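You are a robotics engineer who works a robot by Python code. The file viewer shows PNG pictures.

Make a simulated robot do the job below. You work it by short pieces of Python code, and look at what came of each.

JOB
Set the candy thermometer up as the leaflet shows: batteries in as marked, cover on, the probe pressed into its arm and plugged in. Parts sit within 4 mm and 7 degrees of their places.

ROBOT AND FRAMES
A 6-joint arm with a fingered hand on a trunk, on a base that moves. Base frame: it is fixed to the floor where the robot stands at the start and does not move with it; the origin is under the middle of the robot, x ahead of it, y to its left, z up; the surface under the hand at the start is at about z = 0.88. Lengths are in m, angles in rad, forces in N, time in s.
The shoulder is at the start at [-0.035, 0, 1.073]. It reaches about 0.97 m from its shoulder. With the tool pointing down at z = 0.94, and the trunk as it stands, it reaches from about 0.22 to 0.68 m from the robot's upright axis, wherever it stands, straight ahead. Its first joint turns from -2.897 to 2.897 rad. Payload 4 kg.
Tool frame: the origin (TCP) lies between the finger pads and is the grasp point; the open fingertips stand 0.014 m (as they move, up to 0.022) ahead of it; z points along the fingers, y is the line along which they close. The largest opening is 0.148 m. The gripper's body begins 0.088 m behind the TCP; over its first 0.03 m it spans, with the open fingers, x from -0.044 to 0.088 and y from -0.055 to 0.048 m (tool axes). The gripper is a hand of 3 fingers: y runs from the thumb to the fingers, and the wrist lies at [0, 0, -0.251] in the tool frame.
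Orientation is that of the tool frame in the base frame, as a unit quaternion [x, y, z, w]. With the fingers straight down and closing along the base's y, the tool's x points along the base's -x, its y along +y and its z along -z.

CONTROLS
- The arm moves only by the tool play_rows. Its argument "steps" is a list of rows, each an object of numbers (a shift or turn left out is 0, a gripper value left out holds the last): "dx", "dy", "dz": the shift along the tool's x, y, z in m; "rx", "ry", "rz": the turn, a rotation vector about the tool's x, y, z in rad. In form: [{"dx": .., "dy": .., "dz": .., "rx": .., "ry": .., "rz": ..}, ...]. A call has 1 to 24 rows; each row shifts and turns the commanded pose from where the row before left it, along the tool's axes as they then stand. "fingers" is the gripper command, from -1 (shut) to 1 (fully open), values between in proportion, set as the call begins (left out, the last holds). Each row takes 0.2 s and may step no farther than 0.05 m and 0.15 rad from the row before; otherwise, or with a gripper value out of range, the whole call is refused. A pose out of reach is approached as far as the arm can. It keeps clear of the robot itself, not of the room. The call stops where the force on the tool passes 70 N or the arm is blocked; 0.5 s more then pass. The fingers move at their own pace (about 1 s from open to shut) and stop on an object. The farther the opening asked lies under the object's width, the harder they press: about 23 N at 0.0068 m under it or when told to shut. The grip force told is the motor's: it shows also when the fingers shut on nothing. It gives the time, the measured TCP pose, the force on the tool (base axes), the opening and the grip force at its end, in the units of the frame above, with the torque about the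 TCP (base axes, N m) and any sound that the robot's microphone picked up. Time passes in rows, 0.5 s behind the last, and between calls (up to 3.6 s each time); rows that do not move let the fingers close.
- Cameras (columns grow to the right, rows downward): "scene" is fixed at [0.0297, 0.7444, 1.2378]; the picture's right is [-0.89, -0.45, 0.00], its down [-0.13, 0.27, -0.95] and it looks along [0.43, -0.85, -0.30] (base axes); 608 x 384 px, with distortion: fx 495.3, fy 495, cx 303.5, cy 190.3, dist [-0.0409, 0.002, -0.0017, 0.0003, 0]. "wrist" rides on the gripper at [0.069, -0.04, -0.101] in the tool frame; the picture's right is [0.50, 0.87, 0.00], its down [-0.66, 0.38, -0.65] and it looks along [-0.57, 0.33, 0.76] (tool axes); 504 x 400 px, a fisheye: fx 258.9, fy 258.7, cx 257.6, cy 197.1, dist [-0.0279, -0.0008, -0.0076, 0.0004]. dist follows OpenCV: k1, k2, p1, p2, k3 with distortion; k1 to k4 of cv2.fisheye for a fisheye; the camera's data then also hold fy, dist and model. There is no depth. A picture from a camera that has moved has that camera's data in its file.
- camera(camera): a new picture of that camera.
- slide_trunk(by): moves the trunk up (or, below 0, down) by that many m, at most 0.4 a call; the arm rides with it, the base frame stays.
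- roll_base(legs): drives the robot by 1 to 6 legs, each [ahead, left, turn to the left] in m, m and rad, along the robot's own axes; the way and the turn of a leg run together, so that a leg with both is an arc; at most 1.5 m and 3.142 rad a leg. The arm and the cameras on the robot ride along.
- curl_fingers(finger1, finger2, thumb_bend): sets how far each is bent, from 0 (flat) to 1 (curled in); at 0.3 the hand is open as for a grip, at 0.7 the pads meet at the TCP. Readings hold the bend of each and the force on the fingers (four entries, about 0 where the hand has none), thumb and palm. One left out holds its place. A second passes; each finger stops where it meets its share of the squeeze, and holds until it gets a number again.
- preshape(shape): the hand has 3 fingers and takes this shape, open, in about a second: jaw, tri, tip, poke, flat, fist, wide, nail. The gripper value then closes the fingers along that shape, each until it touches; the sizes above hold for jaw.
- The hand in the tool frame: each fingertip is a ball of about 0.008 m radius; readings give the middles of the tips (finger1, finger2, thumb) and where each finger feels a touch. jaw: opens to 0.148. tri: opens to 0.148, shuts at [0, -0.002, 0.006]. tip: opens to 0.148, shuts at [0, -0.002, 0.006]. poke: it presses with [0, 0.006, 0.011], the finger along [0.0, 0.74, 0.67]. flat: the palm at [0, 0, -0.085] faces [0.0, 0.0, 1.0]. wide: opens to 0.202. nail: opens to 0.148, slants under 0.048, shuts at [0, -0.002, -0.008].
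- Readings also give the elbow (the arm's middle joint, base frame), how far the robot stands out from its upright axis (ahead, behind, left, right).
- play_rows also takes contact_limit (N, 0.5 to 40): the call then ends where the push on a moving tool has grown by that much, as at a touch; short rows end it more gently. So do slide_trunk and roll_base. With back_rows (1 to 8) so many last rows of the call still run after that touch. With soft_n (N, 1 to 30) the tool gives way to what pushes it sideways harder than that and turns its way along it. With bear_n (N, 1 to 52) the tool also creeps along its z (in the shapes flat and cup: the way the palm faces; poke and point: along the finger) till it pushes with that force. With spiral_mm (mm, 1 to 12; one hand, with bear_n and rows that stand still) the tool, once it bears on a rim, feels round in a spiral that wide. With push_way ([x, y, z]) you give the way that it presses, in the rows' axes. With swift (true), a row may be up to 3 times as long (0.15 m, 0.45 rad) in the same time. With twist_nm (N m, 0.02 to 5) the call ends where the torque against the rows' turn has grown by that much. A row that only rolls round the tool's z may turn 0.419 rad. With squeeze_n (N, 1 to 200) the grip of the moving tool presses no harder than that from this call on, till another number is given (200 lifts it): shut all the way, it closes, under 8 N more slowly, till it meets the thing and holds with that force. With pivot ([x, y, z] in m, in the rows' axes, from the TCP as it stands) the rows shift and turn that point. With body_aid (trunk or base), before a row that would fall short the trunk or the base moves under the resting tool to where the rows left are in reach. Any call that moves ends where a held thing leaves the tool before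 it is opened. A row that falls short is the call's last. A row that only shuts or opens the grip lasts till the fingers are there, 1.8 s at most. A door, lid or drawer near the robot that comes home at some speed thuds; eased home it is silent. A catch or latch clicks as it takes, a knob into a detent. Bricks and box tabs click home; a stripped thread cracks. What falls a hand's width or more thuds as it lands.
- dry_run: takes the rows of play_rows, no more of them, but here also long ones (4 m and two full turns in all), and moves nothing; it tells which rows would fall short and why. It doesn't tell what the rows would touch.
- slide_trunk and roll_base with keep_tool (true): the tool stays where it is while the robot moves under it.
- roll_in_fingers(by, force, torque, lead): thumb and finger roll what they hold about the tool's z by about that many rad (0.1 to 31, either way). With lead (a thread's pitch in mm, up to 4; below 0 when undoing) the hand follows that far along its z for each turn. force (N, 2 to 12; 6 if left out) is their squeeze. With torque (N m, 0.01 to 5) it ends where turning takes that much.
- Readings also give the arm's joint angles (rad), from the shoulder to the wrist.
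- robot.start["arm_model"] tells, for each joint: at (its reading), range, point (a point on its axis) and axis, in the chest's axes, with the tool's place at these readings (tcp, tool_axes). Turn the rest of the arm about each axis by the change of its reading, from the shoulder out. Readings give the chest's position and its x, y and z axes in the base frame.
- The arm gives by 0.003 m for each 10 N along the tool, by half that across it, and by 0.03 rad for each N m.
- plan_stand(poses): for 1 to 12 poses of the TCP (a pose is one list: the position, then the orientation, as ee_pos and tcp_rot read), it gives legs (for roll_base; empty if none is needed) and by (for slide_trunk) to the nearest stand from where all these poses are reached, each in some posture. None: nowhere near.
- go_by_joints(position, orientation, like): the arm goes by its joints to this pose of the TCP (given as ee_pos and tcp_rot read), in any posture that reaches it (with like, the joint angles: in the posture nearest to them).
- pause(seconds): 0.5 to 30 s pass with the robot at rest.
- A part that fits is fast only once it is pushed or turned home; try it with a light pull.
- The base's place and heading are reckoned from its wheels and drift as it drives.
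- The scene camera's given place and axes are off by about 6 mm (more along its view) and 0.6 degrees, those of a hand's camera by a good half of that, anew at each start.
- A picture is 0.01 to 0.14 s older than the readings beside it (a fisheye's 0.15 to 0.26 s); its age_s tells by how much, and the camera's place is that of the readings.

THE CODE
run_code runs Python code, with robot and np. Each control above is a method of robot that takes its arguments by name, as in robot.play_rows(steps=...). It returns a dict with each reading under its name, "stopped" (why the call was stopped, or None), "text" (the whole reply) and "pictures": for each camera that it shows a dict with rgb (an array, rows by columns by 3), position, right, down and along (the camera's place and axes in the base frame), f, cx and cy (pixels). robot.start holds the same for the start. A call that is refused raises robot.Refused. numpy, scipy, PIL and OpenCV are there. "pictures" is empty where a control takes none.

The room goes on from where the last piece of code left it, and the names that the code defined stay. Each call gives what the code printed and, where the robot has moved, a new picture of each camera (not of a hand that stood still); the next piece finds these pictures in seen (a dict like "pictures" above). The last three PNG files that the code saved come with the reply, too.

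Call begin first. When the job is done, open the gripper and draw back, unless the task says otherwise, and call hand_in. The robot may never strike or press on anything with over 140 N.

Request:
begin()

```text
The code runs in /workdir/runs/start0.
time: 0.0
ee_pos: [0.3444, 0.2007, 1.1749]
tcp_rot: [-0.001, 1.0, 0.0, 0.0]
ft_force: [-0.3, -0.5, -0.8]
moment: [-0.01, -0.01, 0.03]
gripper_width: 0.148
grip_force: 0.1
shape: jaw
bend: [0.3, 0.3, 0.3]
finger forces: [0.0, 0.1, 0.1, 0.1, 0.0, 0.0]
fingertips: [[0.0711, 0.0413, 0.0054], [-0.0709, 0.0411, 0.006], [-0.0002, -0.0818, 0.0056]]
joint angles: [-0.571, -0.03, 0.0, 1.607, -0.093, 1.421, -0.993]
elbow: [0.0502, 0.012, 1.4344]
trunk travel left (down, up): [-0.225, 0.092]
robot x, y, heading: [-0.0025, 0.0015, -0.001]
stands out: [0.426, 0.302, 0.353, 0.26]
chest position: [-0.0639, -0.0004, 1.0773]
chest axes: [[0.9857, 0.0, -0.1686], [0.0, 1.0, 0.0], [0.1686, 0.0, 0.9857]]
at 0 s; pictures: scene, wrist
```

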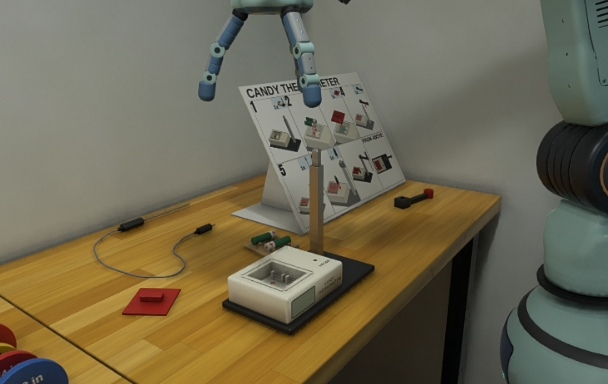

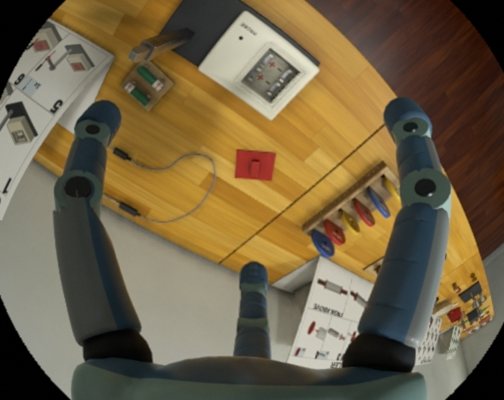

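```python
import numpy as np, cv2, os
from PIL import Image
from scipy.spatial.transform import Rotation as R
s=robot.start
print(s.keys())
for k,v in s['pictures'].items():
    print(k,{a:(b if a!='rgb' else b.shape) for a,b in v.items()})
print(s['arm_model'])
def save(img,name,scale=1,box=None):
    im=Image.fromarray(img)
    if box: im=im.crop(box)
    im=im.resize((int(im.width*scale),int(im.height*scale)),Image.BICUBIC)
    im.save(name)
save(s['pictures']['scene']['rgb'],'a.png',5,(220,60,450,250))
save(s['pictures']['scene']['rgb'],'b.png',3.5,(80,160,450,350))
save(s['pictures']['wrist']['rgb'],'c.png',3)
print(os.getcwd(), os.listdir('.'))
```

```text
dict_keys(['stopped', 'text', 'time', 'ee_pos', 'tcp_rot', 'ft_force', 'moment', 'gripper_width', 'grip_force', 'shape', 'bend', 'finger forces', 'fingertips', 'joint angles', 'elbow', 'trunk travel left (down, up)', 'robot x, y, heading', 'stands out', 'chest position', 'chest axes', 'pictures', 'arm_model'])
scene {'position': array([0.0297, 0.7444, 1.2378]), 'right': array([-0.8949, -0.4462,  0.    ]), 'down': array([-0.1341,  0.2689, -0.9538]), 'along': array([ 0.4256, -0.8536, -0.3005]), 'f': 495.3, 'cx': 303.5, 'cy': 190.3, 'fy': 495.0, 'dist': array([-0.0409,  0.002 , -0.0017,  0.0003,  0.    ]), 'model': 'radial', 'age_s': 0.083, 'rgb': (384, 608, 3)}
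wrist {'position': array([0.2746, 0.1626, 1.2749]), 'right': array([-0.4998,  0.8661, -0.0015]), 'down': array([0.655 , 0.379 , 0.6537]), 'along': array([ 0.5668,  0.3258, -0.7568]), 'f': 258.9, 'cx': 257.6, 'cy': 197.1, 'fy': 258.7, 'dist': array([-0.0279, -0.0008, -0.0076,  0.0004]), 'model': 'fisheye', 'age_s': 0.219, 'rgb': (400, 504, 3)}
{'at': [-0.5709, -0.03002, 0.0, 1.60832, -0.09268, 1.42052, -0.99257], 'range': [[-2.86234, 2.86234], [-1.46608, 2.05949], [0.0, 0.0], [0.03491, 2.56563], [-2.86234, 2.86234], [-2.00713, 2.00713], [-3.00197, 3.00197]], 'point': [[0.03, 0.0, -0.1675], [0.03, 0.0, 0.0], [0.0272, -0.0018, 0.1123], [0.0525, 0.0145, 0.3754], [0.1458, 0.0744, 0.4126], [0.3436, 0.2014, 0.4108], [0.3554, 0.2013, 0.3418]], 'axis': [[0.0, 0.0, -1.0], [-0.5403, 0.8415, 0.0], [0.0, 0.0, 0.0], [-0.5403, 0.8415, 0.0], [0.8414, 0.5403, -0.0075], [-0.5386, 0.8375, -0.0925], [0.1691, -0.0001, -0.9856]], 'slides': [False, False, False, False, False, False, False], 'tcp': [0.386, 0.2013, 0.1637], 'tool_axes': [[-0.9856, 0.0002, -0.1691], [0.0002, 1.0, 0.0], [0.1691, -0.0001, -0.9856]]}
/workdir/runs/start0 ['now.json', '.link', '.new', 'a.png', '.mark', 'c.png', '.shown', 'printed.txt', 'pics', 'b.png']
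at 0 s; pictures: a.png, b.png, c.png
```

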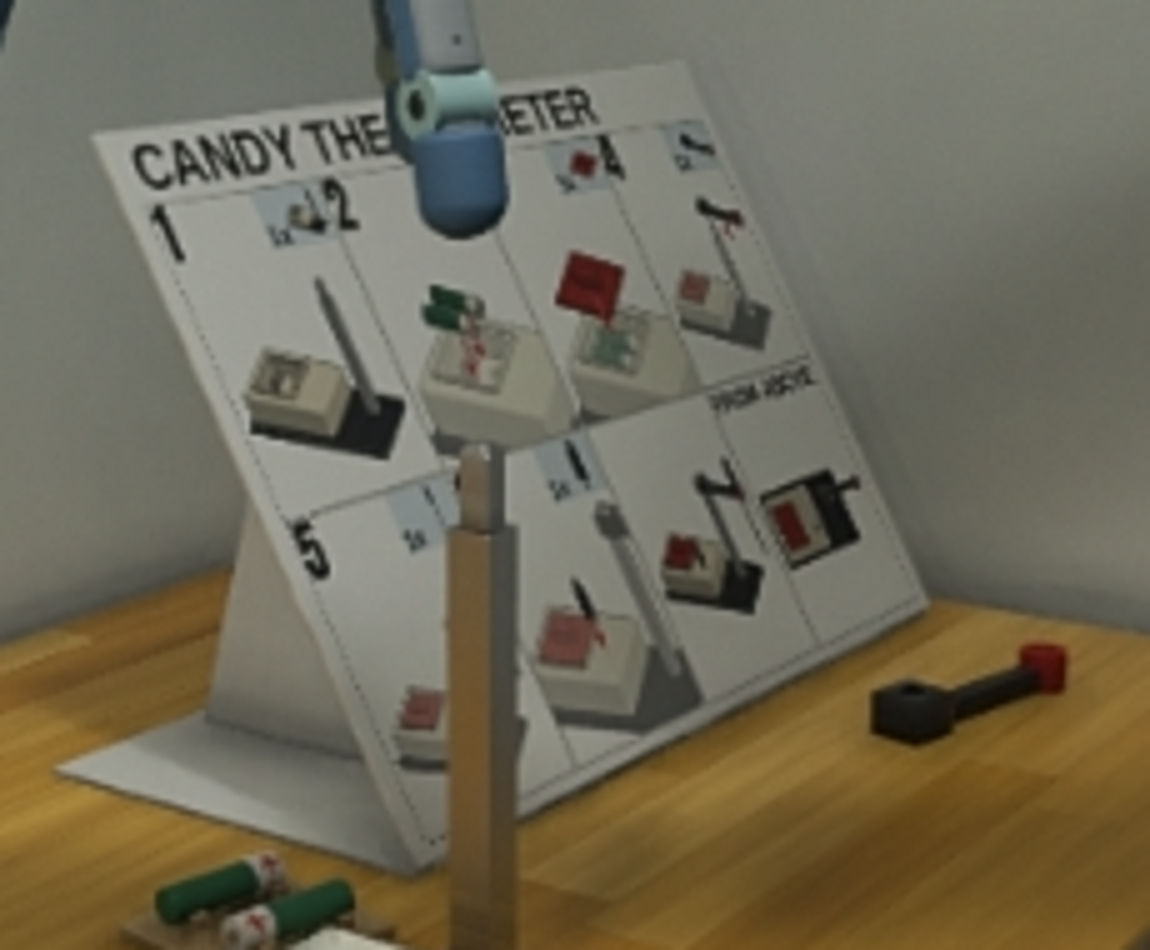

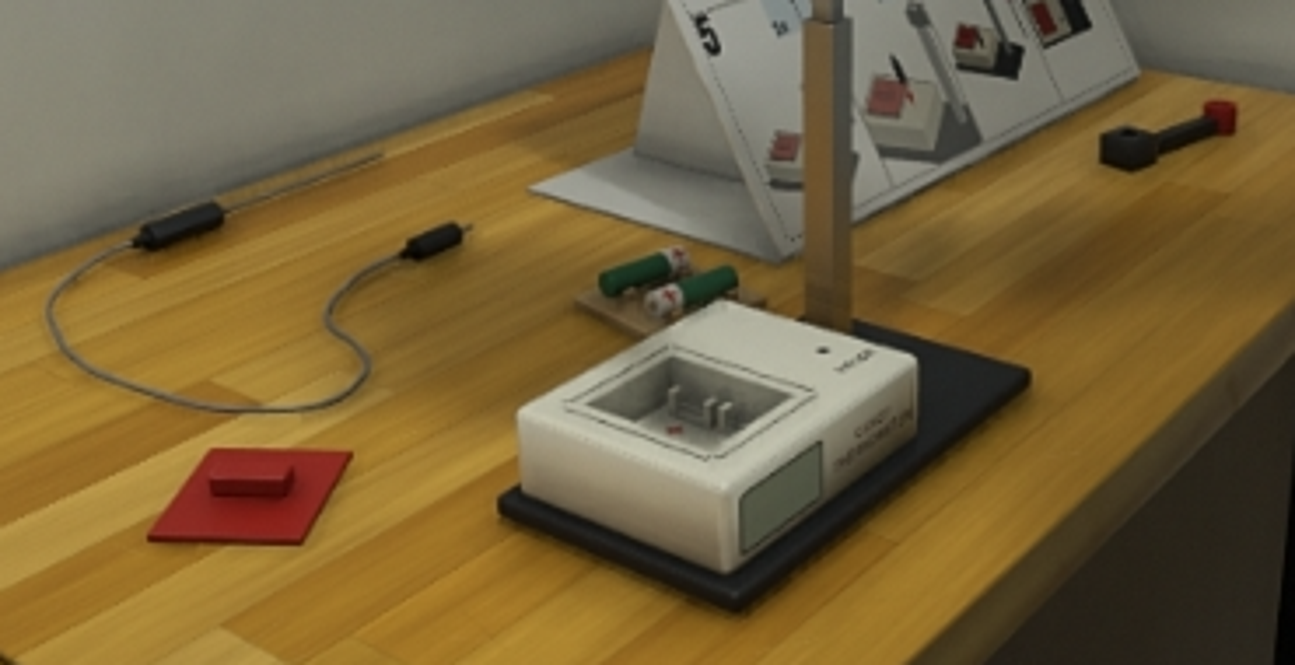

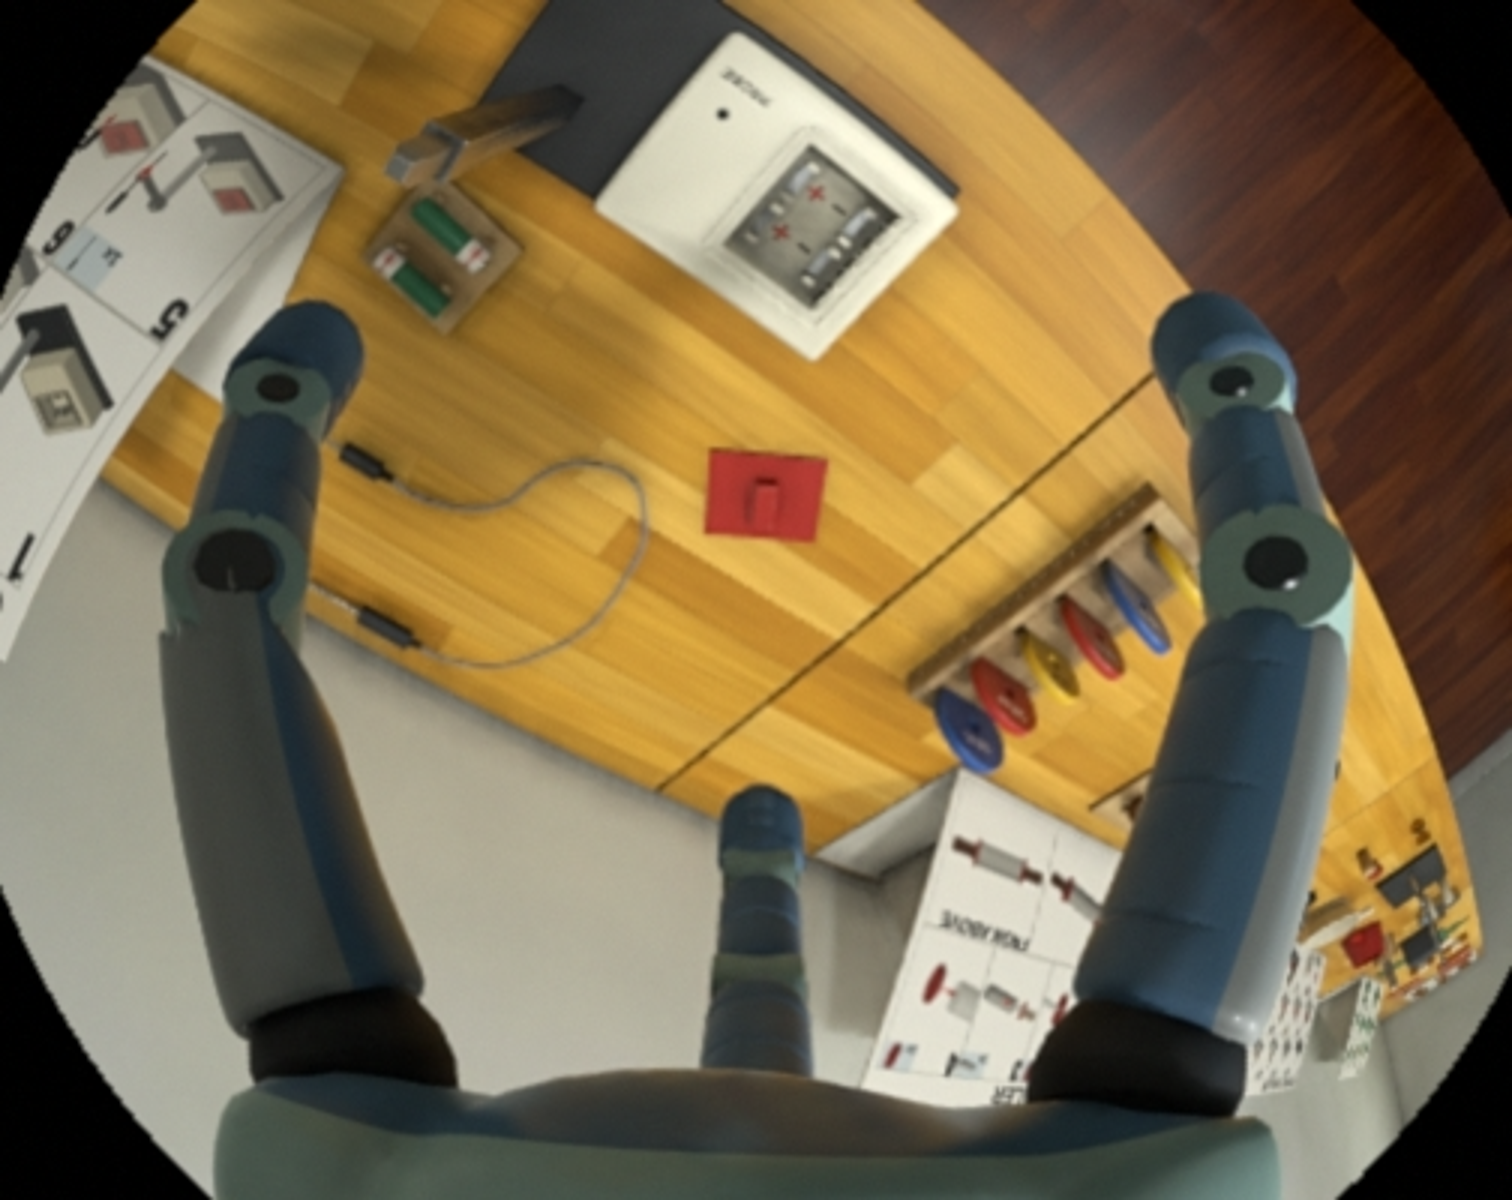

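```python
def K(c): return np.array([[c['f'],0,c['cx']],[0,c['fy'],c['cy']],[0,0,1.]])
def Rc(c):
    M=np.array([c['right'],c['down'],c['along']]).T
    u,_,vt=np.linalg.svd(M); return u@vt
def ray(c,uv):
    p=np.array(uv,float).reshape(-1,1,2)
    if c['model']=='fisheye': n=cv2.fisheye.undistortPoints(p,K(c),np.array(c['dist']))
    else: n=cv2.undistortPoints(p,K(c),np.array(c['dist']))
    n=n.reshape(-1,2); d=np.c_[n,np.ones(len(n))]@Rc(c).T
    d/=np.linalg.norm(d,axis=1)[:,None]
    return d[0] if np.ndim(uv)==1 else d
def onz(c,uv,z):
    d=ray(c,uv); o=np.array(c['position'])
    if d.ndim==1: return o+d*(z-o[2])/d[2]
    return o+d*((z-o[2])/d[:,2])[:,None]
def proj(c,P):
    P=np.array(P,float); one=P.ndim==1
    q=(P.reshape(-1,3)-c['position'])@Rc(c)
    if c['model']=='fisheye':
        r=np.hypot(q[:,0],q[:,1]); th=np.arctan2(r,q[:,2]); k=c['dist']
        td=th*(1+k[0]*th**2+k[1]*th**4+k[2]*th**6+k[3]*th**8)
        uv=np.c_[c['f']*td*q[:,0]/np.maximum(r,1e-12)+c['cx'],c['fy']*td*q[:,1]/np.maximum(r,1e-12)+c['cy']]
    else:
        uv=cv2.projectPoints(q.reshape(-1,1,3),np.zeros(3),np.zeros(3),K(c),np.array(c['dist']))[0].reshape(-1,2)
    return uv[0] if one else uv
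def tri(obs):
    A=np.zeros((3,3));b=np.zeros(3)
    for c,uv in obs:
        d=ray(c,uv);M=np.eye(3)-np.outer(d,d);A+=M;b+=M@c['position']
    P=np.linalg.solve(A,b)
    return P,[np.round(proj(c,P)-uv,1) for c,uv in obs]
np.set_printoptions(precision=4,suppress=True,linewidth=160)
S0=s['pictures']['scene'];W0=s['pictures']['wrist']
print('jack',tri([(S0,(315,260)),(W0,(240.5,37.7))]))
print('posttop',tri([(S0,(316,150)),(W0,(133,55))]))
print('cover',tri([(S0,(152,296)),(W0,(255,168))]))
print('plug',tri([(S0,(204,229)),(W0,(121,154))]))
print('probe',tri([(S0,(131,224)),(W0,(128,208))]))
for n,uv in dict(arm=(402,205),armred=(428,194),leafL=(303,235),leafR=(405,181),probetip=(189,204),deskcorner=(501,196)).items(): print(n,onz(S0,uv,0.88))
print('leaf top left', tri([(S0,(238.5,86.5)),(W0,(1,220))]))
print('leaf bot left', tri([(S0,(303,235)),(W0,(114,57))]))
```

```text
jack (array([0.3085, 0.1571, 0.9281]), [array([-2.8, -0.3]), array([ 0.4, -2.9])])
posttop (array([0.3414, 0.0843, 1.0721]), [array([-2.1, -0.4]), array([ 0.2, -3.7])])
cover (array([0.5012, 0.2878, 0.8884]), [array([-2.8, -1.7]), array([ 0.2, -2.6])])
plug (array([0.595 , 0.0463, 0.887 ]), [array([-2.5, -1.5]), array([ 0.2, -2.9])])
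probe (array([0.7367, 0.0898, 0.8867]), [array([-1.3, -1.2]), array([ 0.1, -1.5])])
arm [ 0.2944 -0.2721  0.88  ]
armred [ 0.2612 -0.3764  0.88  ]
leafL [ 0.4131 -0.0225  0.88  ]
leafR [ 0.3392 -0.4586  0.88  ]
probetip [ 0.7182 -0.0681  0.88  ]
deskcorner [ 0.1042 -0.4369  0.88  ]
leaf top left (array([ 0.5605, -0.0433,  1.1473]), [array([-1. , -1.3]), array([ 0.2, -2.3])])
leaf bot left (array([ 0.4202, -0.0237,  0.8794]), [array([-3.1, -0.6]), array([ 0.2, -3.3])])
at 0 s; pictures: none, as the robot has not moved
```

```python
st=dict(s)
LOG=[]
def upd(r):
    global st
    if 'ee_pos' in r: st=r
    return r
def P(): return np.array(st['ee_pos'],float)
def RT(): return R.from_quat(st['tcp_rot']).as_matrix()
R0=np.array([[-1,0,0],[0,1,0],[0,0,-1.]])
def Rz(deg): return R.from_euler('z',deg,degrees=True).as_matrix()
def Rax(ax,deg): ax=np.array(ax,float); return R.from_rotvec(ax/np.linalg.norm(ax)*np.radians(deg)).as_matrix()
def down(yaw): return Rz(yaw)@R0
def rows_to(p,Rm,p0=None,Rs=None,step=0.04,rstep=0.12,n=None):
    p0=P() if p0 is None else np.array(p0); Rs=RT() if Rs is None else Rs
    p=np.array(p,float)
    rv=R.from_matrix(Rs.T@Rm).as_rotvec()
    if n is None: n=max(1,int(np.ceil(max(np.linalg.norm(p-p0)/step,np.linalg.norm(rv)/rstep))))
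    rows=[];Rk=Rs
    for i in range(n):
        d=Rk.T@((p-p0)/n); w=rv/n
        rows.append(dict(dx=float(d[0]),dy=float(d[1]),dz=float(d[2]),rx=float(w[0]),ry=float(w[1]),rz=float(w[2])))
        Rk=Rk@R.from_rotvec(w).as_matrix()
    return rows
def brief(r=None):
    r=r or st
    M=R.from_quat(r['tcp_rot']).as_matrix()
    print('t',r['time'],'p',np.array(r['ee_pos']),'z',M[:,2].round(3),'y',M[:,1].round(3),'F',r['ft_force'],'M',r['moment'],'w',r['gripper_width'],'g',r['grip_force'],'stop',r['stopped'])
def move(p,Rm=None,step=0.04,rstep=0.12,quiet=False,**kw):
    Rm=RT() if Rm is None else Rm
    rows=rows_to(p,Rm,step=step,rstep=rstep)
    for i in range(0,len(rows),24):
        r=upd(robot.play_rows(steps=rows[i:i+24],**kw))
        if r['stopped']: break
    if not quiet: brief(r)
    return r
def dry(p,Rm):
    r=robot.dry_run(steps=rows_to(p,Rm,step=0.1,rstep=0.3)); print(r['text']); return r
PICS={}
def snap(name,cam='wrist'):
    r=robot.camera(camera=cam); c=r['pictures'][cam]; c=dict(c); c['tcp']=P(); c['Rt']=RT(); PICS[name]=c; return c
def view(c,name,look=None,fov=60,size=1000,up=(0,0,1),at=None,aspect=1.0):
    # virtual pinhole view
    if at is not None: look=np.array(at)-c['position']
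    if look is None: look=c['along']
    z=np.array(look,float);z/=np.linalg.norm(z);x=np.cross(z,up);x/=np.linalg.norm(x);y=np.cross(z,x)
    W=size;H=int(size*aspect);f=W/2/np.tan(np.radians(fov/2))
    u,v=np.meshgrid(np.arange(W)-W/2,np.arange(H)-H/2)
    D=u[...,None]*x+v[...,None]*y+f*z
    uv=proj(c,D.reshape(-1,3)/f+c['position']).reshape(H,W,2).astype(np.float32)
    im=cv2.remap(c['rgb'],uv[...,0],uv[...,1],cv2.INTER_CUBIC)
    if name: Image.fromarray(im).save(name)
    return im
Rl=Rax([0.17,0.98,0],-20)@down(-40)
print(Rl@np.array([-0.57,0.33,0.76]))
dry([0.30,-0.22,1.13],Rl)
move([0.30,0.0,1.19],down(-20))
move([0.30,-0.22,1.11],Rl)
c=snap('leaf1')
view(c,'a.png',look=[0.87,-0.16,-0.47],fov=100,size=1400,aspect=0.8)
print(st['text'])
```

```text
[ 0.8657 -0.1512 -0.4889]
would fall short: row 4, 5 (row 4: the arm would meet the robot's body; short by 0.01 m and 0.017 rad; the last pose is in reach with the trunk moved by 0.05 m; with body_aid the robot looks for a place from which the rows are in reach)
fingertips at the last pose, as now bent (base frame): [[0.275, -0.143, 1.109], [0.376, -0.233, 1.152], [0.25, -0.283, 1.109]]
t 1.8 p [ 0.3004 -0.0018  1.1908] z [ 0.004  0.001 -1.   ] y [0.344 0.939 0.003] F [-0.5, 0.5, -0.4] M [0.0, -0.01, 0.02] w 0.148 g 0.1 stop None
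t 3.1 p [ 0.2992 -0.1266  1.1412] z [ 0.203 -0.02  -0.979] y [0.517 0.851 0.089] F [-0.1, -0.4, 0.1] M [0.03, 0.01, 0.03] w 0.148 g 0.0 stop None
time: 3.1
ee_pos: [0.2992, -0.1266, 1.1412]
tcp_rot: [0.272, 0.957, 0.018, 0.101]
ft_force: [-0.1, -0.4, 0.1]
moment: [0.03, 0.01, 0.03]
gripper_width: 0.148
grip_force: 0.0
shape: jaw
bend: [0.3, 0.3, 0.3]
finger forces: [0.0, 0.0, 0.1, 0.0, 0.0, 0.1]
fingertips: [[0.0711, 0.0413, 0.0054], [-0.0709, 0.0411, 0.006], [-0.0002, -0.0818, 0.0056]]
joint angles: [0.496, -0.346, 0.0, 2.049, 0.175, 1.101, -1.564]
elbow: [-0.0518, 0.0446, 1.4467]
out of reach, approached as far as the arm can: row 4 (row 4: the arm would meet the robot's body; short by 0.017 m and 0.035 rad)
joints allow a turn about the tool's z of: [0.0, -1.396]
trunk travel left (down, up): [-0.225, 0.092]
robot x, y, heading: [-0.0025, 0.0015, -0.001]
stands out: [0.391, 0.302, 0.353, 0.26]
chest position: [-0.064, -0.0003, 1.0773]
chest axes: [[0.9857, 0.0, -0.1685], [0.0, 1.0, -0.0001], [0.1685, 0.0001, 0.9857]]
at 3 s; pictures: scene, wrist, a.png
```

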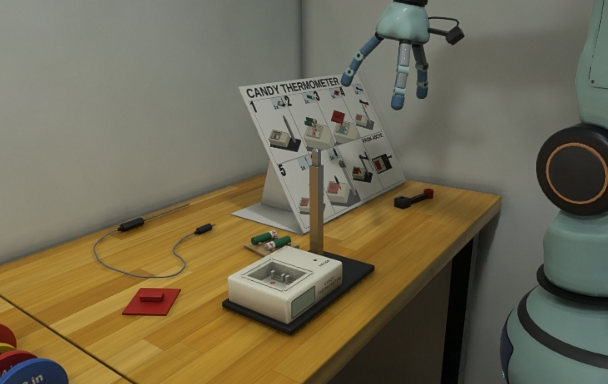

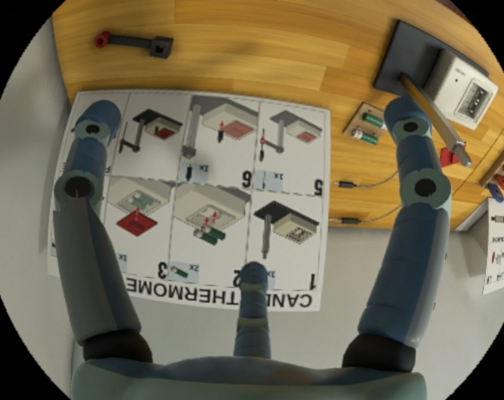

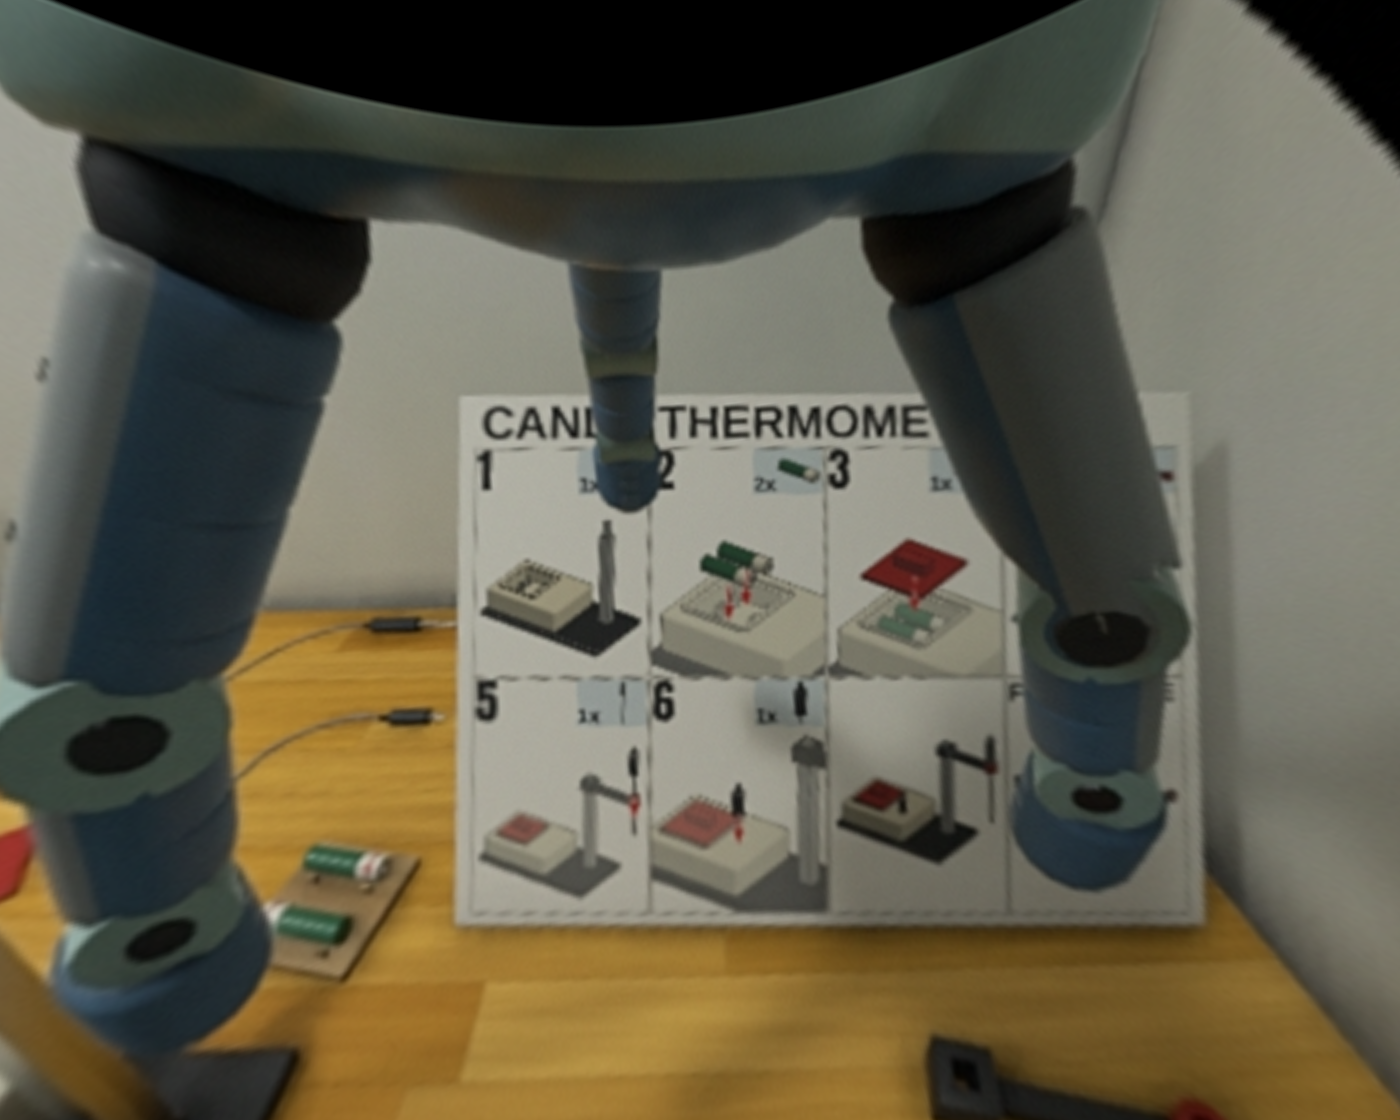

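```python
c=PICS['leaf1'];S1=snap('s1','scene')
BL=tri([(S1,(303,235)),(c,(330,110)),(W0,(114,57))]);TL=tri([(S1,(238.5,86.5)),(c,(319,311))]);BR=tri([(S1,(405,181)),(c,(77,91))]);TR=tri([(S1,(356.5,72)),(c,(47,276))])
print(BL,TL,BR,TR,sep='\n')
BL,TL,BR,TR=[x[0] for x in (BL,TL,BR,TR)]
for p,tilt,yaw in [([0.36,-0.28,1.12],-10,-40),([0.36,-0.3,1.08],0,-40),([0.36,-0.3,1.08],-20,-40),([0.32,-0.3,1.02],0,-40),([0.4,-0.3,1.15],-10,-40)]:
    print(p,tilt,yaw);dry(p,Rax([0.17,0.98,0],tilt)@down(yaw))
```

```text
(array([ 0.4195, -0.0204,  0.8831]), [array([-3.6, -1.7]), array([-0.7, -1.6]), array([ 0.8, -2.7])])
(array([ 0.5618, -0.0475,  1.1472]), [array([-0.3, -1.4]), array([-0.1, -1.8])])
(array([ 0.3375, -0.4359,  0.8875]), [array([-1.6, -0.5]), array([-0.8, -2.1])])
(array([ 0.4763, -0.4446,  1.1533]), [array([-0.4, -1.8]), array([ 0.2, -2.9])])
[0.36, -0.28, 1.12] -10 -40
would fall short: row 1, 2 (row 1: the arm would meet the robot's body; short by 0.083 m and 0.07 rad; another posture of the arm reaches the last pose; with body_aid the robot looks for a place from which the rows are in reach)
fingertips at the last pose, as now bent (base frame): [[0.333, -0.205, 1.107], [0.439, -0.296, 1.128], [0.308, -0.345, 1.107]]
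[0.36, -0.3, 1.08] 0 -40
would fall short: row 1, 2 (row 1: the arm would meet the robot's body; short by 0.097 m and 0.14 rad; another posture of the arm reaches the last pose; with body_aid the robot looks for a place from which the rows are in reach)
fingertips at the last pose, as now bent (base frame): [[0.331, -0.225, 1.074], [0.44, -0.316, 1.074], [0.306, -0.365, 1.074]]
[0.36, -0.3, 1.08] -20 -40
would fall short: row 1, 2 (row 1: the arm would meet the robot's body; short by 0.097 m and 0.105 rad; another posture of the arm reaches the last pose; with body_aid the robot looks for a place from which the rows are in reach)
fingertips at the last pose, as now bent (base frame): [[0.335, -0.226, 1.06], [0.437, -0.316, 1.102], [0.31, -0.366, 1.06]]
[0.32, -0.3, 1.02] 0 -40
would fall short: row 1, 2, 3 (row 1: the arm would meet the robot's body; short by 0.071 m and 0.07 rad; another posture of the arm reaches the last pose; with body_aid the robot looks for a place from which the rows are in reach)
fingertips at the last pose, as now bent (base frame): [[0.291, -0.225, 1.014], [0.399, -0.316, 1.014], [0.266, -0.365, 1.014]]
[0.4, -0.3, 1.15] -10 -40
would fall short: row 1, 2, 3 (row 1: the arm would meet the robot's body; short by 0.067 m and 0.035 rad; another posture of the arm reaches the last pose; with body_aid the robot looks for a place from which the rows are in reach)
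fingertips at the last pose, as now bent (base frame): [[0.372, -0.225, 1.137], [0.479, -0.316, 1.158], [0.348, -0.365, 1.137]]
at 3 s; pictures: scene, wrist
```

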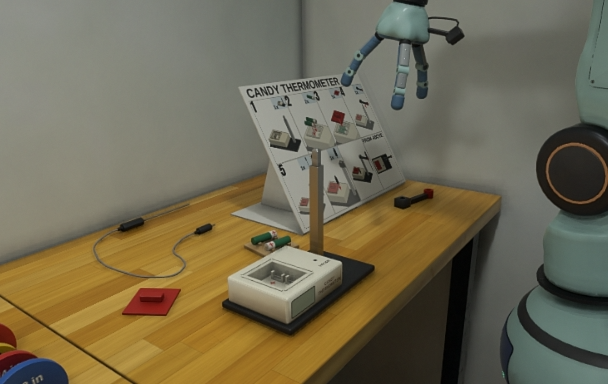

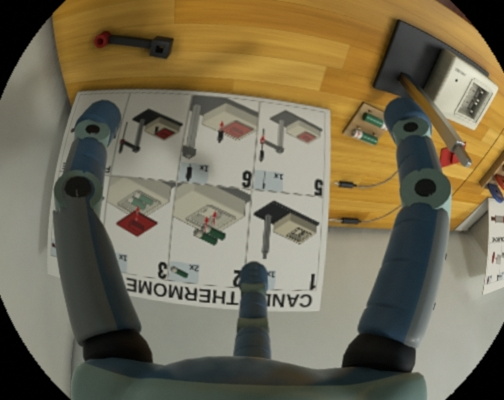

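```python
def dry1(p,Rm):
    r=robot.dry_run(steps=rows_to(p,Rm,step=0.05,rstep=0.2)); print('  ',r['text'].split('\n')[0]); return r
for d in [(0.1,0,0),(0,-0.1,0),(0,0.1,0),(0,0,-0.15),(0,0,0.1),(0.1,-0.1,0),(0.2,-0.2,0)]:
    print(d);dry1(P()+d,RT())
for a in (-90,-45,45,90,170):
    print('yaw',a);dry1(P(),Rz(a)@RT())
print(robot.plan_stand(poses=[[0.28,-0.28,0.9]+list(R.from_matrix(down(0)).as_quat())])['text'])
```

```text
(0.1, 0, 0)
   every row is in reach
(0, -0.1, 0)
   would fall short: row 1, 2 (row 1: the arm would meet the robot's body; short by 0.05 m and 0.0 rad; another posture of the arm reaches the last pose; with body_aid the robot looks for a place from which the rows are in reach)
(0, 0.1, 0)
   every row is in reach
(0, 0, -0.15)
   every row is in reach
(0, 0, 0.1)
   would fall short: row 1, 2, 3 (row 1: the arm would meet the robot's body; short by 0.034 m and 0.0 rad; the last pose is in reach with the trunk moved by 0.05 m; with body_aid the robot looks for a place from which the rows are in reach)
(0.1, -0.1, 0)
   would fall short: row 1, 2, 3 (row 1: the arm would meet the robot's body; short by 0.047 m and 0.0 rad; another posture of the arm reaches the last pose; with body_aid the robot looks for a place from which the rows are in reach)
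(0.2, -0.2, 0)
   would fall short: row 1, 2, 3, 4, 5, 6 (row 1: the arm would meet the robot's body; short by 0.047 m and 0.0 rad; another posture of the arm reaches the last pose; with body_aid the robot looks for a place from which the rows are in reach)
yaw -90
   every row is in reach
yaw -45
   every row is in reach
yaw 45
   would fall short: row 1, 2, 3, 4 (row 1: the arm would meet the robot's body; short by 0.0 m and 0.209 rad; no clear posture reaches the last pose from here; it does with the base 0.0 m ahead and 0.1 to the left; it does with the tool turned by [-0.244, -0.052, -0.052] rad about the base axes; with body_aid the robot looks for a place from which the rows are in reach)
yaw 90
   would fall short: row 1, 2, 3, 4, 5, 6, 7, 8 (row 1: the arm would meet the robot's body; short by 0.0 m and 0.209 rad; another posture of the arm reaches the last pose; with body_aid the robot looks for a place from which the rows are in reach)
yaw 170
   would fall short: row 1, 2, 3, 4, 5, 6, 7, 8, 9, 10, 11, 12, 13, 14, 15 (row 1: the arm would meet the robot's body; short by 0.0 m and 0.209 rad; another posture of the arm reaches the last pose; with body_aid the robot looks for a place from which the rows are in reach)
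legs: []
by: 0.0
at 3 s; pictures: scene, wrist
```

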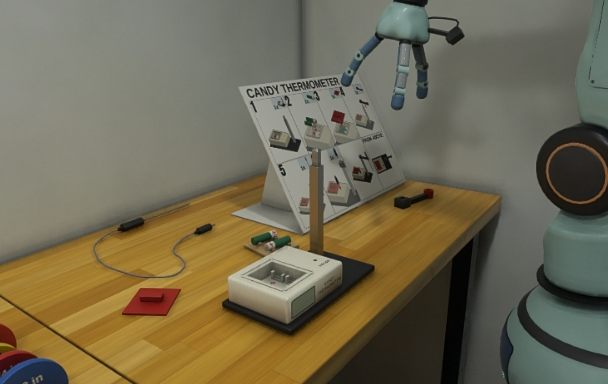

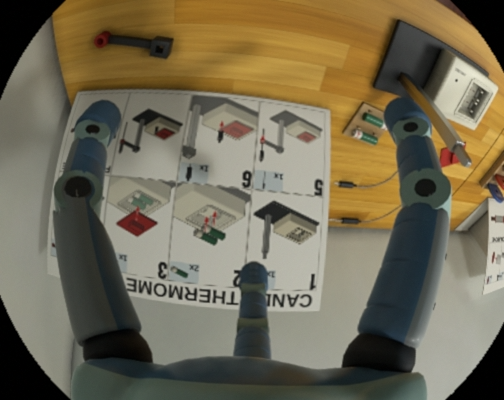

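```python
def ok(p,Rm):
    r=robot.dry_run(steps=rows_to(p,Rm,step=0.1,rstep=0.3)); t=r['text'].split('\n')[0]
    if 'every row is in reach' not in t: print('DRY:',t); return False
    return True
def go(p,Rm=None,**kw):
    Rm=RT() if Rm is None else Rm
    if not ok(p,Rm): raise RuntimeError('not reachable')
    return move(p,Rm,**kw)
ex=(BR-BL);ex/=np.linalg.norm(ex);ey=(TL-BL+TR-BR)/2;ey-=ex*(ey@ex);LH=np.linalg.norm(ey);ey/=LH;LW=np.linalg.norm(BR-BL)
ln=np.cross(ex,ey);print(ln,LW,LH)
def planeview(c,name,o,ex,ey,xr,yr,res=0.0003):
    xs=np.arange(xr[0],xr[1],res);ys=np.arange(yr[1],yr[0],-res)
    X,Y=np.meshgrid(xs,ys);Pw=np.array(o)+X[...,None]*np.array(ex)+Y[...,None]*np.array(ey)
    uv=proj(c,Pw.reshape(-1,3)).reshape(*X.shape,2).astype(np.float32)
    im=cv2.remap(c['rgb'],uv[...,0],uv[...,1],cv2.INTER_CUBIC)
    if name: Image.fromarray(im).save(name)
    return im
go(P(),Rz(-20)@RT())
Rl=Rax([0.3,0.95,0],-15)@down(-55)
go([0.33,-0.30,1.10],Rl)
print([(np.round((P()+RT()@np.array(t)-BL)@ln,3)) for t in st['fingertips']])
c=snap('leaf2')
planeview(c,'a.png',BL,ex,ey,(-0.01,0.44),(-0.01,0.32))
```

```text
[-0.8647  0.1757  0.4705] 0.42352078858864295 0.3003745797523336
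t 4.1 p [ 0.2982 -0.128   1.1405] z [ 0.183 -0.092 -0.979] y [0.781 0.618 0.088] F [0.8, -0.5, 0.5] M [-0.02, 0.01, 0.01] w 0.148 g 0.0 stop None
DRY: would fall short: row 1, 2 (row 1: the arm would meet the robot's body; short by 0.07 m and 0.035 rad; another posture of the arm reaches the last pose; with body_aid the robot looks for a place from which the rows are in reach)
Traceback (most recent call last):
  File "code6", line 21, in <module>
    go([0.33,-0.30,1.10],Rl)
    ~~^^^^^^^^^^^^^^^^^^^^^^
  File "code6", line 8, in go
    if not ok(p,Rm): raise RuntimeError('not reachable')
                     ^^^^^^^^^^^^^^^^^^^^^^^^^^^^^^^^^^^
RuntimeError: not reachable
at 4 s; pictures: scene, wrist
```

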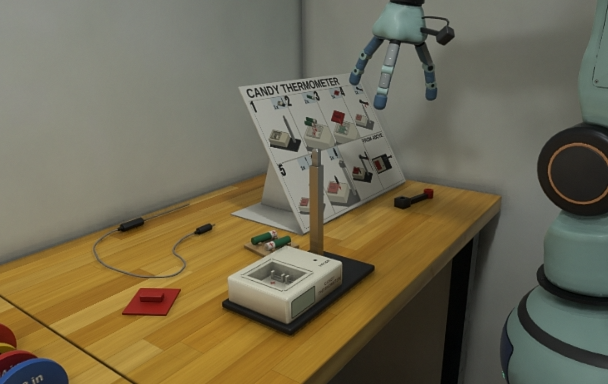

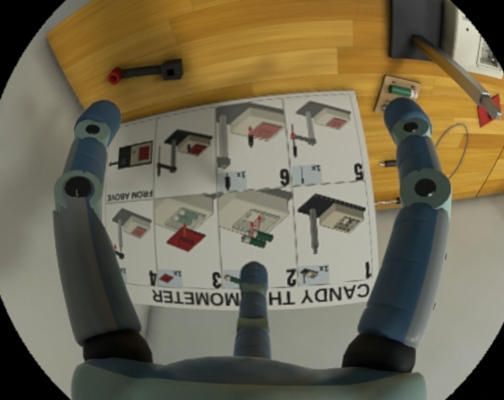

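```python
c=snap('leaf2')
planeview(c,'a.png',BL,ex,ey,(-0.01,0.44),(-0.01,0.32))
print(st['joint angles'])
am=s['arm_model']
def fk(q,r=None):
    r=r or st
    T=np.eye(4)
    for i in range(7):
        ax=np.array(am['axis'][i]); 
        if np.linalg.norm(ax)<0.5: continue
        Rm=R.from_rotvec(ax/np.linalg.norm(ax)*(q[i]-am['at'][i])).as_matrix(); pt=np.array(am['point'][i])
        Ti=np.eye(4);Ti[:3,:3]=Rm;Ti[:3,3]=pt-Rm@pt;T=T@Ti
    C=np.array(r['chest axes']).T;cp=np.array(r['chest position'])
    p=T[:3,:3]@np.array(am['tcp'])+T[:3,3];M=T[:3,:3]@np.array(am['tool_axes']).T
    return cp+C@p,C@M
print(fk(st['joint angles']),P(),RT())
from scipy.optimize import least_squares
def ik(p,Rm,q0=None):
    q0=np.array(st['joint angles'] if q0 is None else q0,float)
    def f(q):
        a,b=fk(q);return np.r_[a-p,0.3*R.from_matrix(b@Rm.T).as_rotvec(),1e-4*(q-q0)]
    r=least_squares(f,q0);return r.x,np.linalg.norm(r.fun[:6])
for yaw in (-55,-70,-90,-120):
  for p in ([0.33,-0.30,1.10],[0.30,-0.3,0.95]):
    Rl=down(yaw);print(p,yaw,ik(np.array(p),Rl));ok(p,Rl)
```

```text
[0.429, -0.354, 0.0, 2.053, 0.068, 1.084, -1.105]
(array([ 0.2988, -0.1288,  1.1407]), array([[-0.5984,  0.7803,  0.1819],
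       [ 0.7798,  0.6193, -0.0914],
       [-0.184 ,  0.0872, -0.9791]])) [ 0.2982 -0.128   1.1405] [[-0.5972  0.7809  0.1831]
 [ 0.7805  0.6184 -0.0917]
 [-0.1849  0.0882 -0.9788]]
[0.33, -0.3, 1.1] -55 (array([ 0.7647,  0.1302, -0.    ,  1.6377,  0.1231,  1.2532, -1.4072]), np.float64(4.970710066753768e-08))
DRY: would fall short: row 1, 2 (row 1: the arm would meet the robot's body; short by 0.069 m and 0.087 rad; another posture of the arm reaches the last pose; with body_aid the robot looks for a place from which the rows are in reach)
[0.3, -0.3, 0.95] -55 (array([ 0.7717,  0.243 , -0.    ,  1.9523,  0.1598,  0.8307, -1.4838]), np.float64(4.286403344122234e-08))
DRY: would fall short: row 1, 2, 3 (row 1: the arm would meet the robot's body; short by 0.055 m and 0.052 rad; another posture of the arm reaches the last pose; with body_aid the robot looks for a place from which the rows are in reach)
[0.33, -0.3, 1.1] -70 (array([ 0.7647,  0.1302,  0.    ,  1.6377,  0.1231,  1.2532, -1.1454]), np.float64(4.54154427902586e-08))
DRY: would fall short: row 1, 2 (row 1: the arm would meet the robot's body; short by 0.066 m and 0.14 rad; another posture of the arm reaches the last pose; with body_aid the robot looks for a place from which the rows are in reach)
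[0.3, -0.3, 0.95] -70 (array([ 0.7716,  0.243 ,  0.    ,  1.9523,  0.1598,  0.8307, -1.222 ]), np.float64(2.89136189462144e-08))
DRY: would fall short: row 1, 2, 3 (row 1: the arm would meet the robot's body; short by 0.052 m and 0.087 rad; another posture of the arm reaches the last pose; with body_aid the robot looks for a place from which the rows are in reach)
[0.33, -0.3, 1.1] -90 (array([ 0.7647,  0.1302,  0.    ,  1.6376,  0.1231,  1.2532, -0.7963]), np.float64(5.649525547525833e-08))
DRY: would fall short: row 1, 2, 3 (row 1: the arm would meet the robot's body; short by 0.035 m and 0.14 rad; another posture of the arm reaches the last pose; with body_aid the robot looks for a place from which the rows are in reach)
[0.3, -0.3, 0.95] -90 (array([ 0.7716,  0.243 , -0.    ,  1.9522,  0.1598,  0.8307, -0.8729]), np.float64(2.1461866799032024e-08))
DRY: would fall short: row 1, 2, 3 (row 1: the arm would meet the robot's body; short by 0.049 m and 0.14 rad; another posture of the arm reaches the last pose; with body_aid the robot looks for a place from which the rows are in reach)
[0.33, -0.3, 1.1] -120 (array([ 0.7646,  0.1302,  0.    ,  1.6376,  0.1231,  1.2532, -0.2727]), np.float64(5.830382367666692e-08))
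DRY: would fall short: row 1, 2, 3, 4, 5 (row 1: the arm would meet the robot's body; short by 0.008 m and 0.052 rad; another posture of the arm reaches the last pose; with body_aid the robot looks for a place from which the rows are in reach)
[0.3, -0.3, 0.95] -120 (array([ 0.7716,  0.243 ,  0.    ,  1.9522,  0.1598,  0.8307, -0.3492]), np.float64(4.4211834104580504e-08))
DRY: would fall short: row 1, 2, 3, 4, 5 (row 1: the arm would meet the robot's body; short by 0.012 m and 0.052 rad; another posture of the arm reaches the last pose; with body_aid the robot looks for a place from which the rows are in reach)
at 4 s; pictures: scene, wrist, a.png
```

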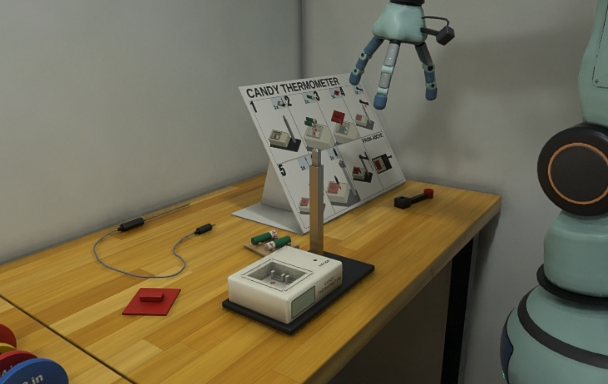

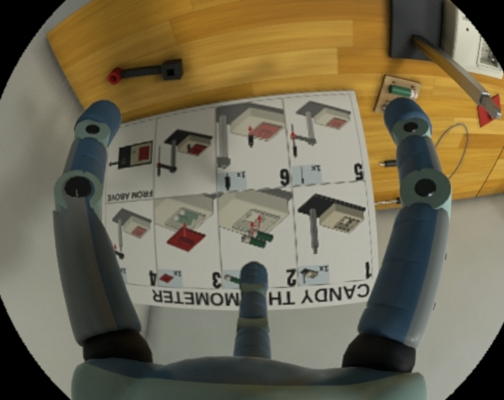

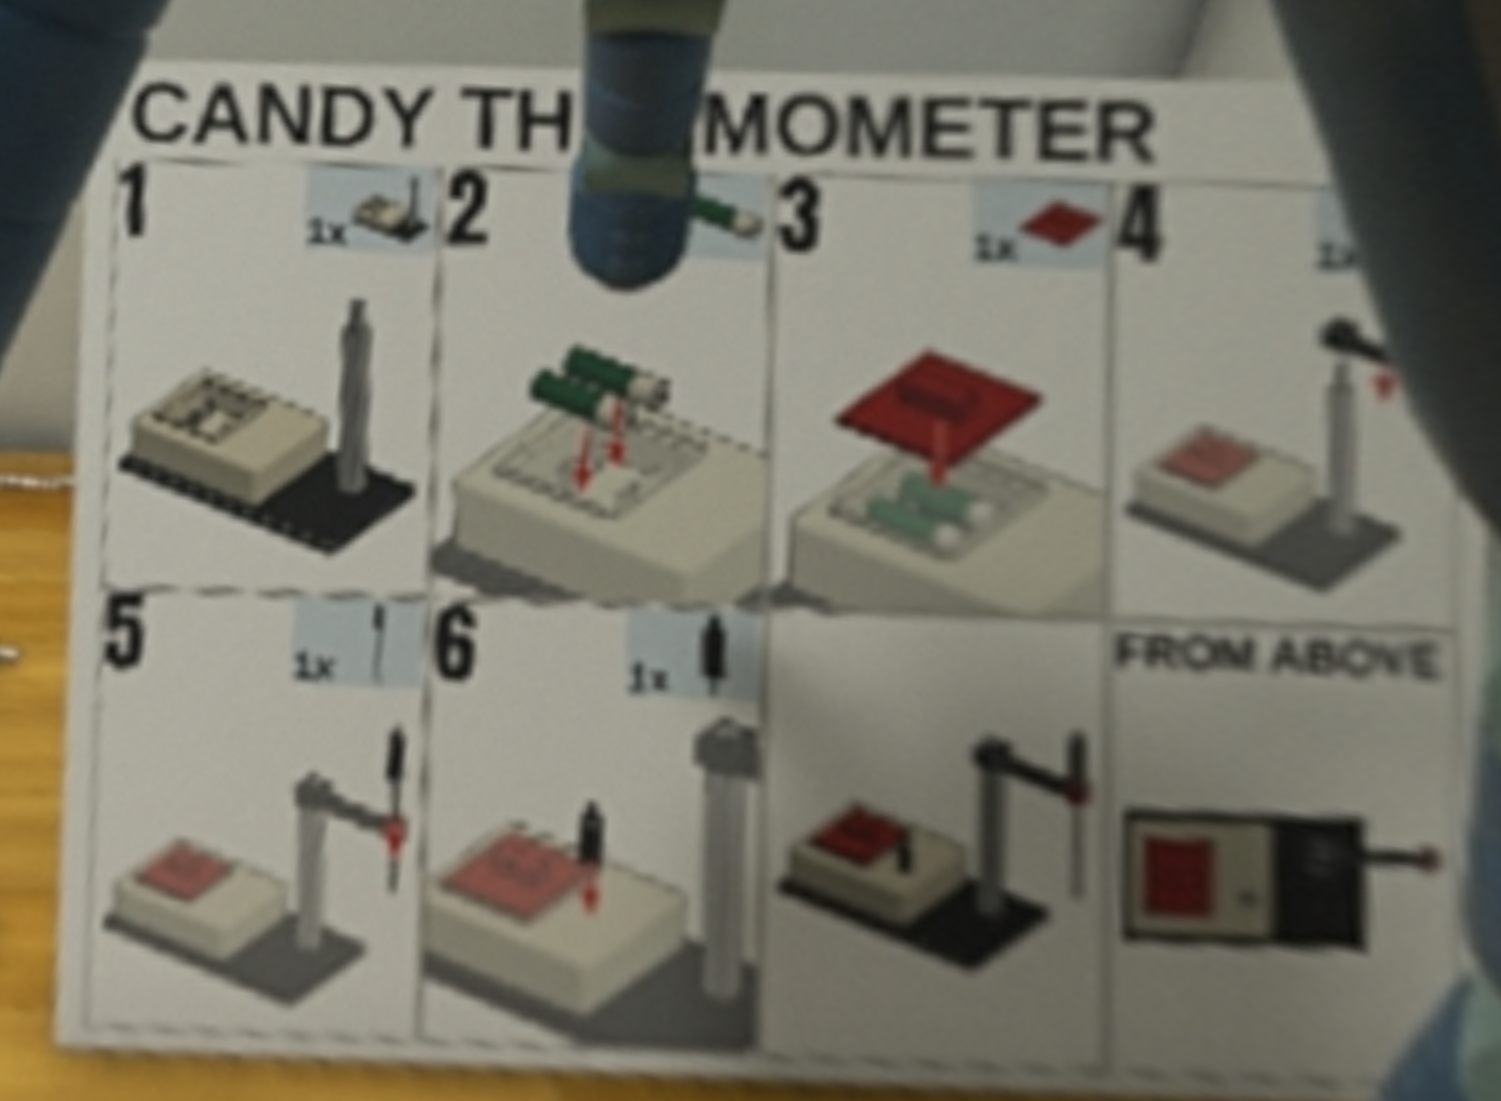

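```python
def drypath(wps,show=True):
    rows=[];p0=P();Rs=RT()
    for p,Rm in wps:
        rows+=rows_to(p,Rm,p0,Rs,step=0.12,rstep=0.5);p0=np.array(p);Rs=Rm
    r=robot.dry_run(steps=rows);t=r['text'].split('\n')[0]
    if show: print(len(rows),t)
    return 'every row is in reach' in t
for wp in ([[0.45,-0.12,1.14],[0.45,-0.3,1.14]],[[0.55,-0.12,1.1],[0.45,-0.4,1.1]],[[0.3,-0.12,0.95],[0.3,-0.3,0.95]],[[0.4,-0.12,0.95],[0.35,-0.3,0.95],[0.27,-0.33,0.92]]):
    print(wp,[ik(np.array(p),down(-50))[0].round(2) for p in wp]);drypath([(p,down(-50)) for p in wp])
```

```text
[[0.45, -0.12, 1.14], [0.45, -0.3, 1.14]] [array([ 0.27,  0.15,  0.  ,  1.44,  0.05,  1.39, -0.98]), array([ 0.62,  0.39, -0.  ,  1.11,  0.1 ,  1.51, -1.31])]
4 every row is in reach
[[0.55, -0.12, 1.1], [0.45, -0.4, 1.1]] [array([ 0.22,  0.46,  0.  ,  1.07,  0.04,  1.45, -0.92]), array([ 0.75,  0.62,  0.  ,  0.85,  0.11,  1.55, -1.44])]
6 every row is in reach
[[0.3, -0.12, 0.95], [0.3, -0.3, 0.95]] [array([ 0.37,  0.  , -0.  ,  2.26,  0.09,  0.72, -1.13]), array([ 0.77,  0.24,  0.  ,  1.95,  0.16,  0.83, -1.57])]
4 every row is in reach
[[0.4, -0.12, 0.95], [0.35, -0.3, 0.95], [0.27, -0.33, 0.92]] [array([ 0.29,  0.21, -0.  ,  1.95,  0.06,  0.83, -1.02]), array([ 0.7 ,  0.32,  0.  ,  1.81,  0.14,  0.88, -1.48]), array([ 0.86,  0.3 , -0.  ,  1.98,  0.19,  0.76, -1.69])]
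5 every row is in reach
at 4 s; pictures: scene, wrist
```

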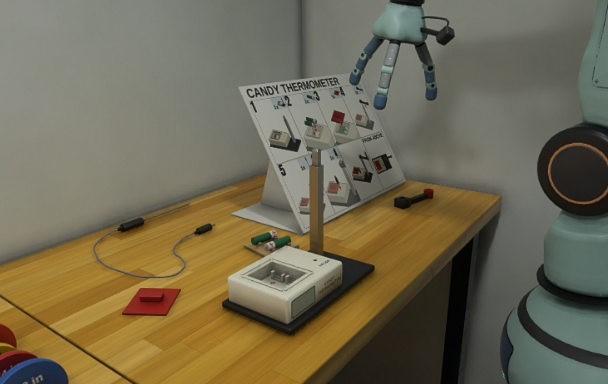

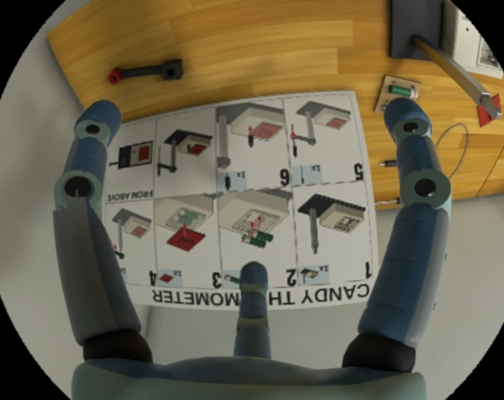

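```python
wps=[([0.32,-0.14,1.05],down(-50)),([0.31,-0.30,1.04],down(-50))]
if drypath(wps):
    for p,Rm in wps: move(p,Rm)
c=snap('leaf3')
planeview(c,'a.png',BL,ex,ey,(0.15,0.44),(-0.01,0.3),res=0.00025)
```

```text
3 every row is in reach
t 5.1 p [ 0.3218 -0.1395  1.0504] z [-0.002  0.001 -1.   ] y [ 0.761  0.649 -0.001] F [-0.4, 0.5, 0.5] M [0.0, -0.02, -0.03] w 0.148 g 0.2 stop None
t 6.6 p [ 0.3095 -0.3018  1.0389] z [ 0.003  0.001 -1.   ] y [0.768 0.641 0.003] F [-0.2, -0.5, -0.9] M [0.01, 0.01, -0.01] w 0.148 g 0.1 stop None
at 7 s; pictures: scene, wrist, a.png
```

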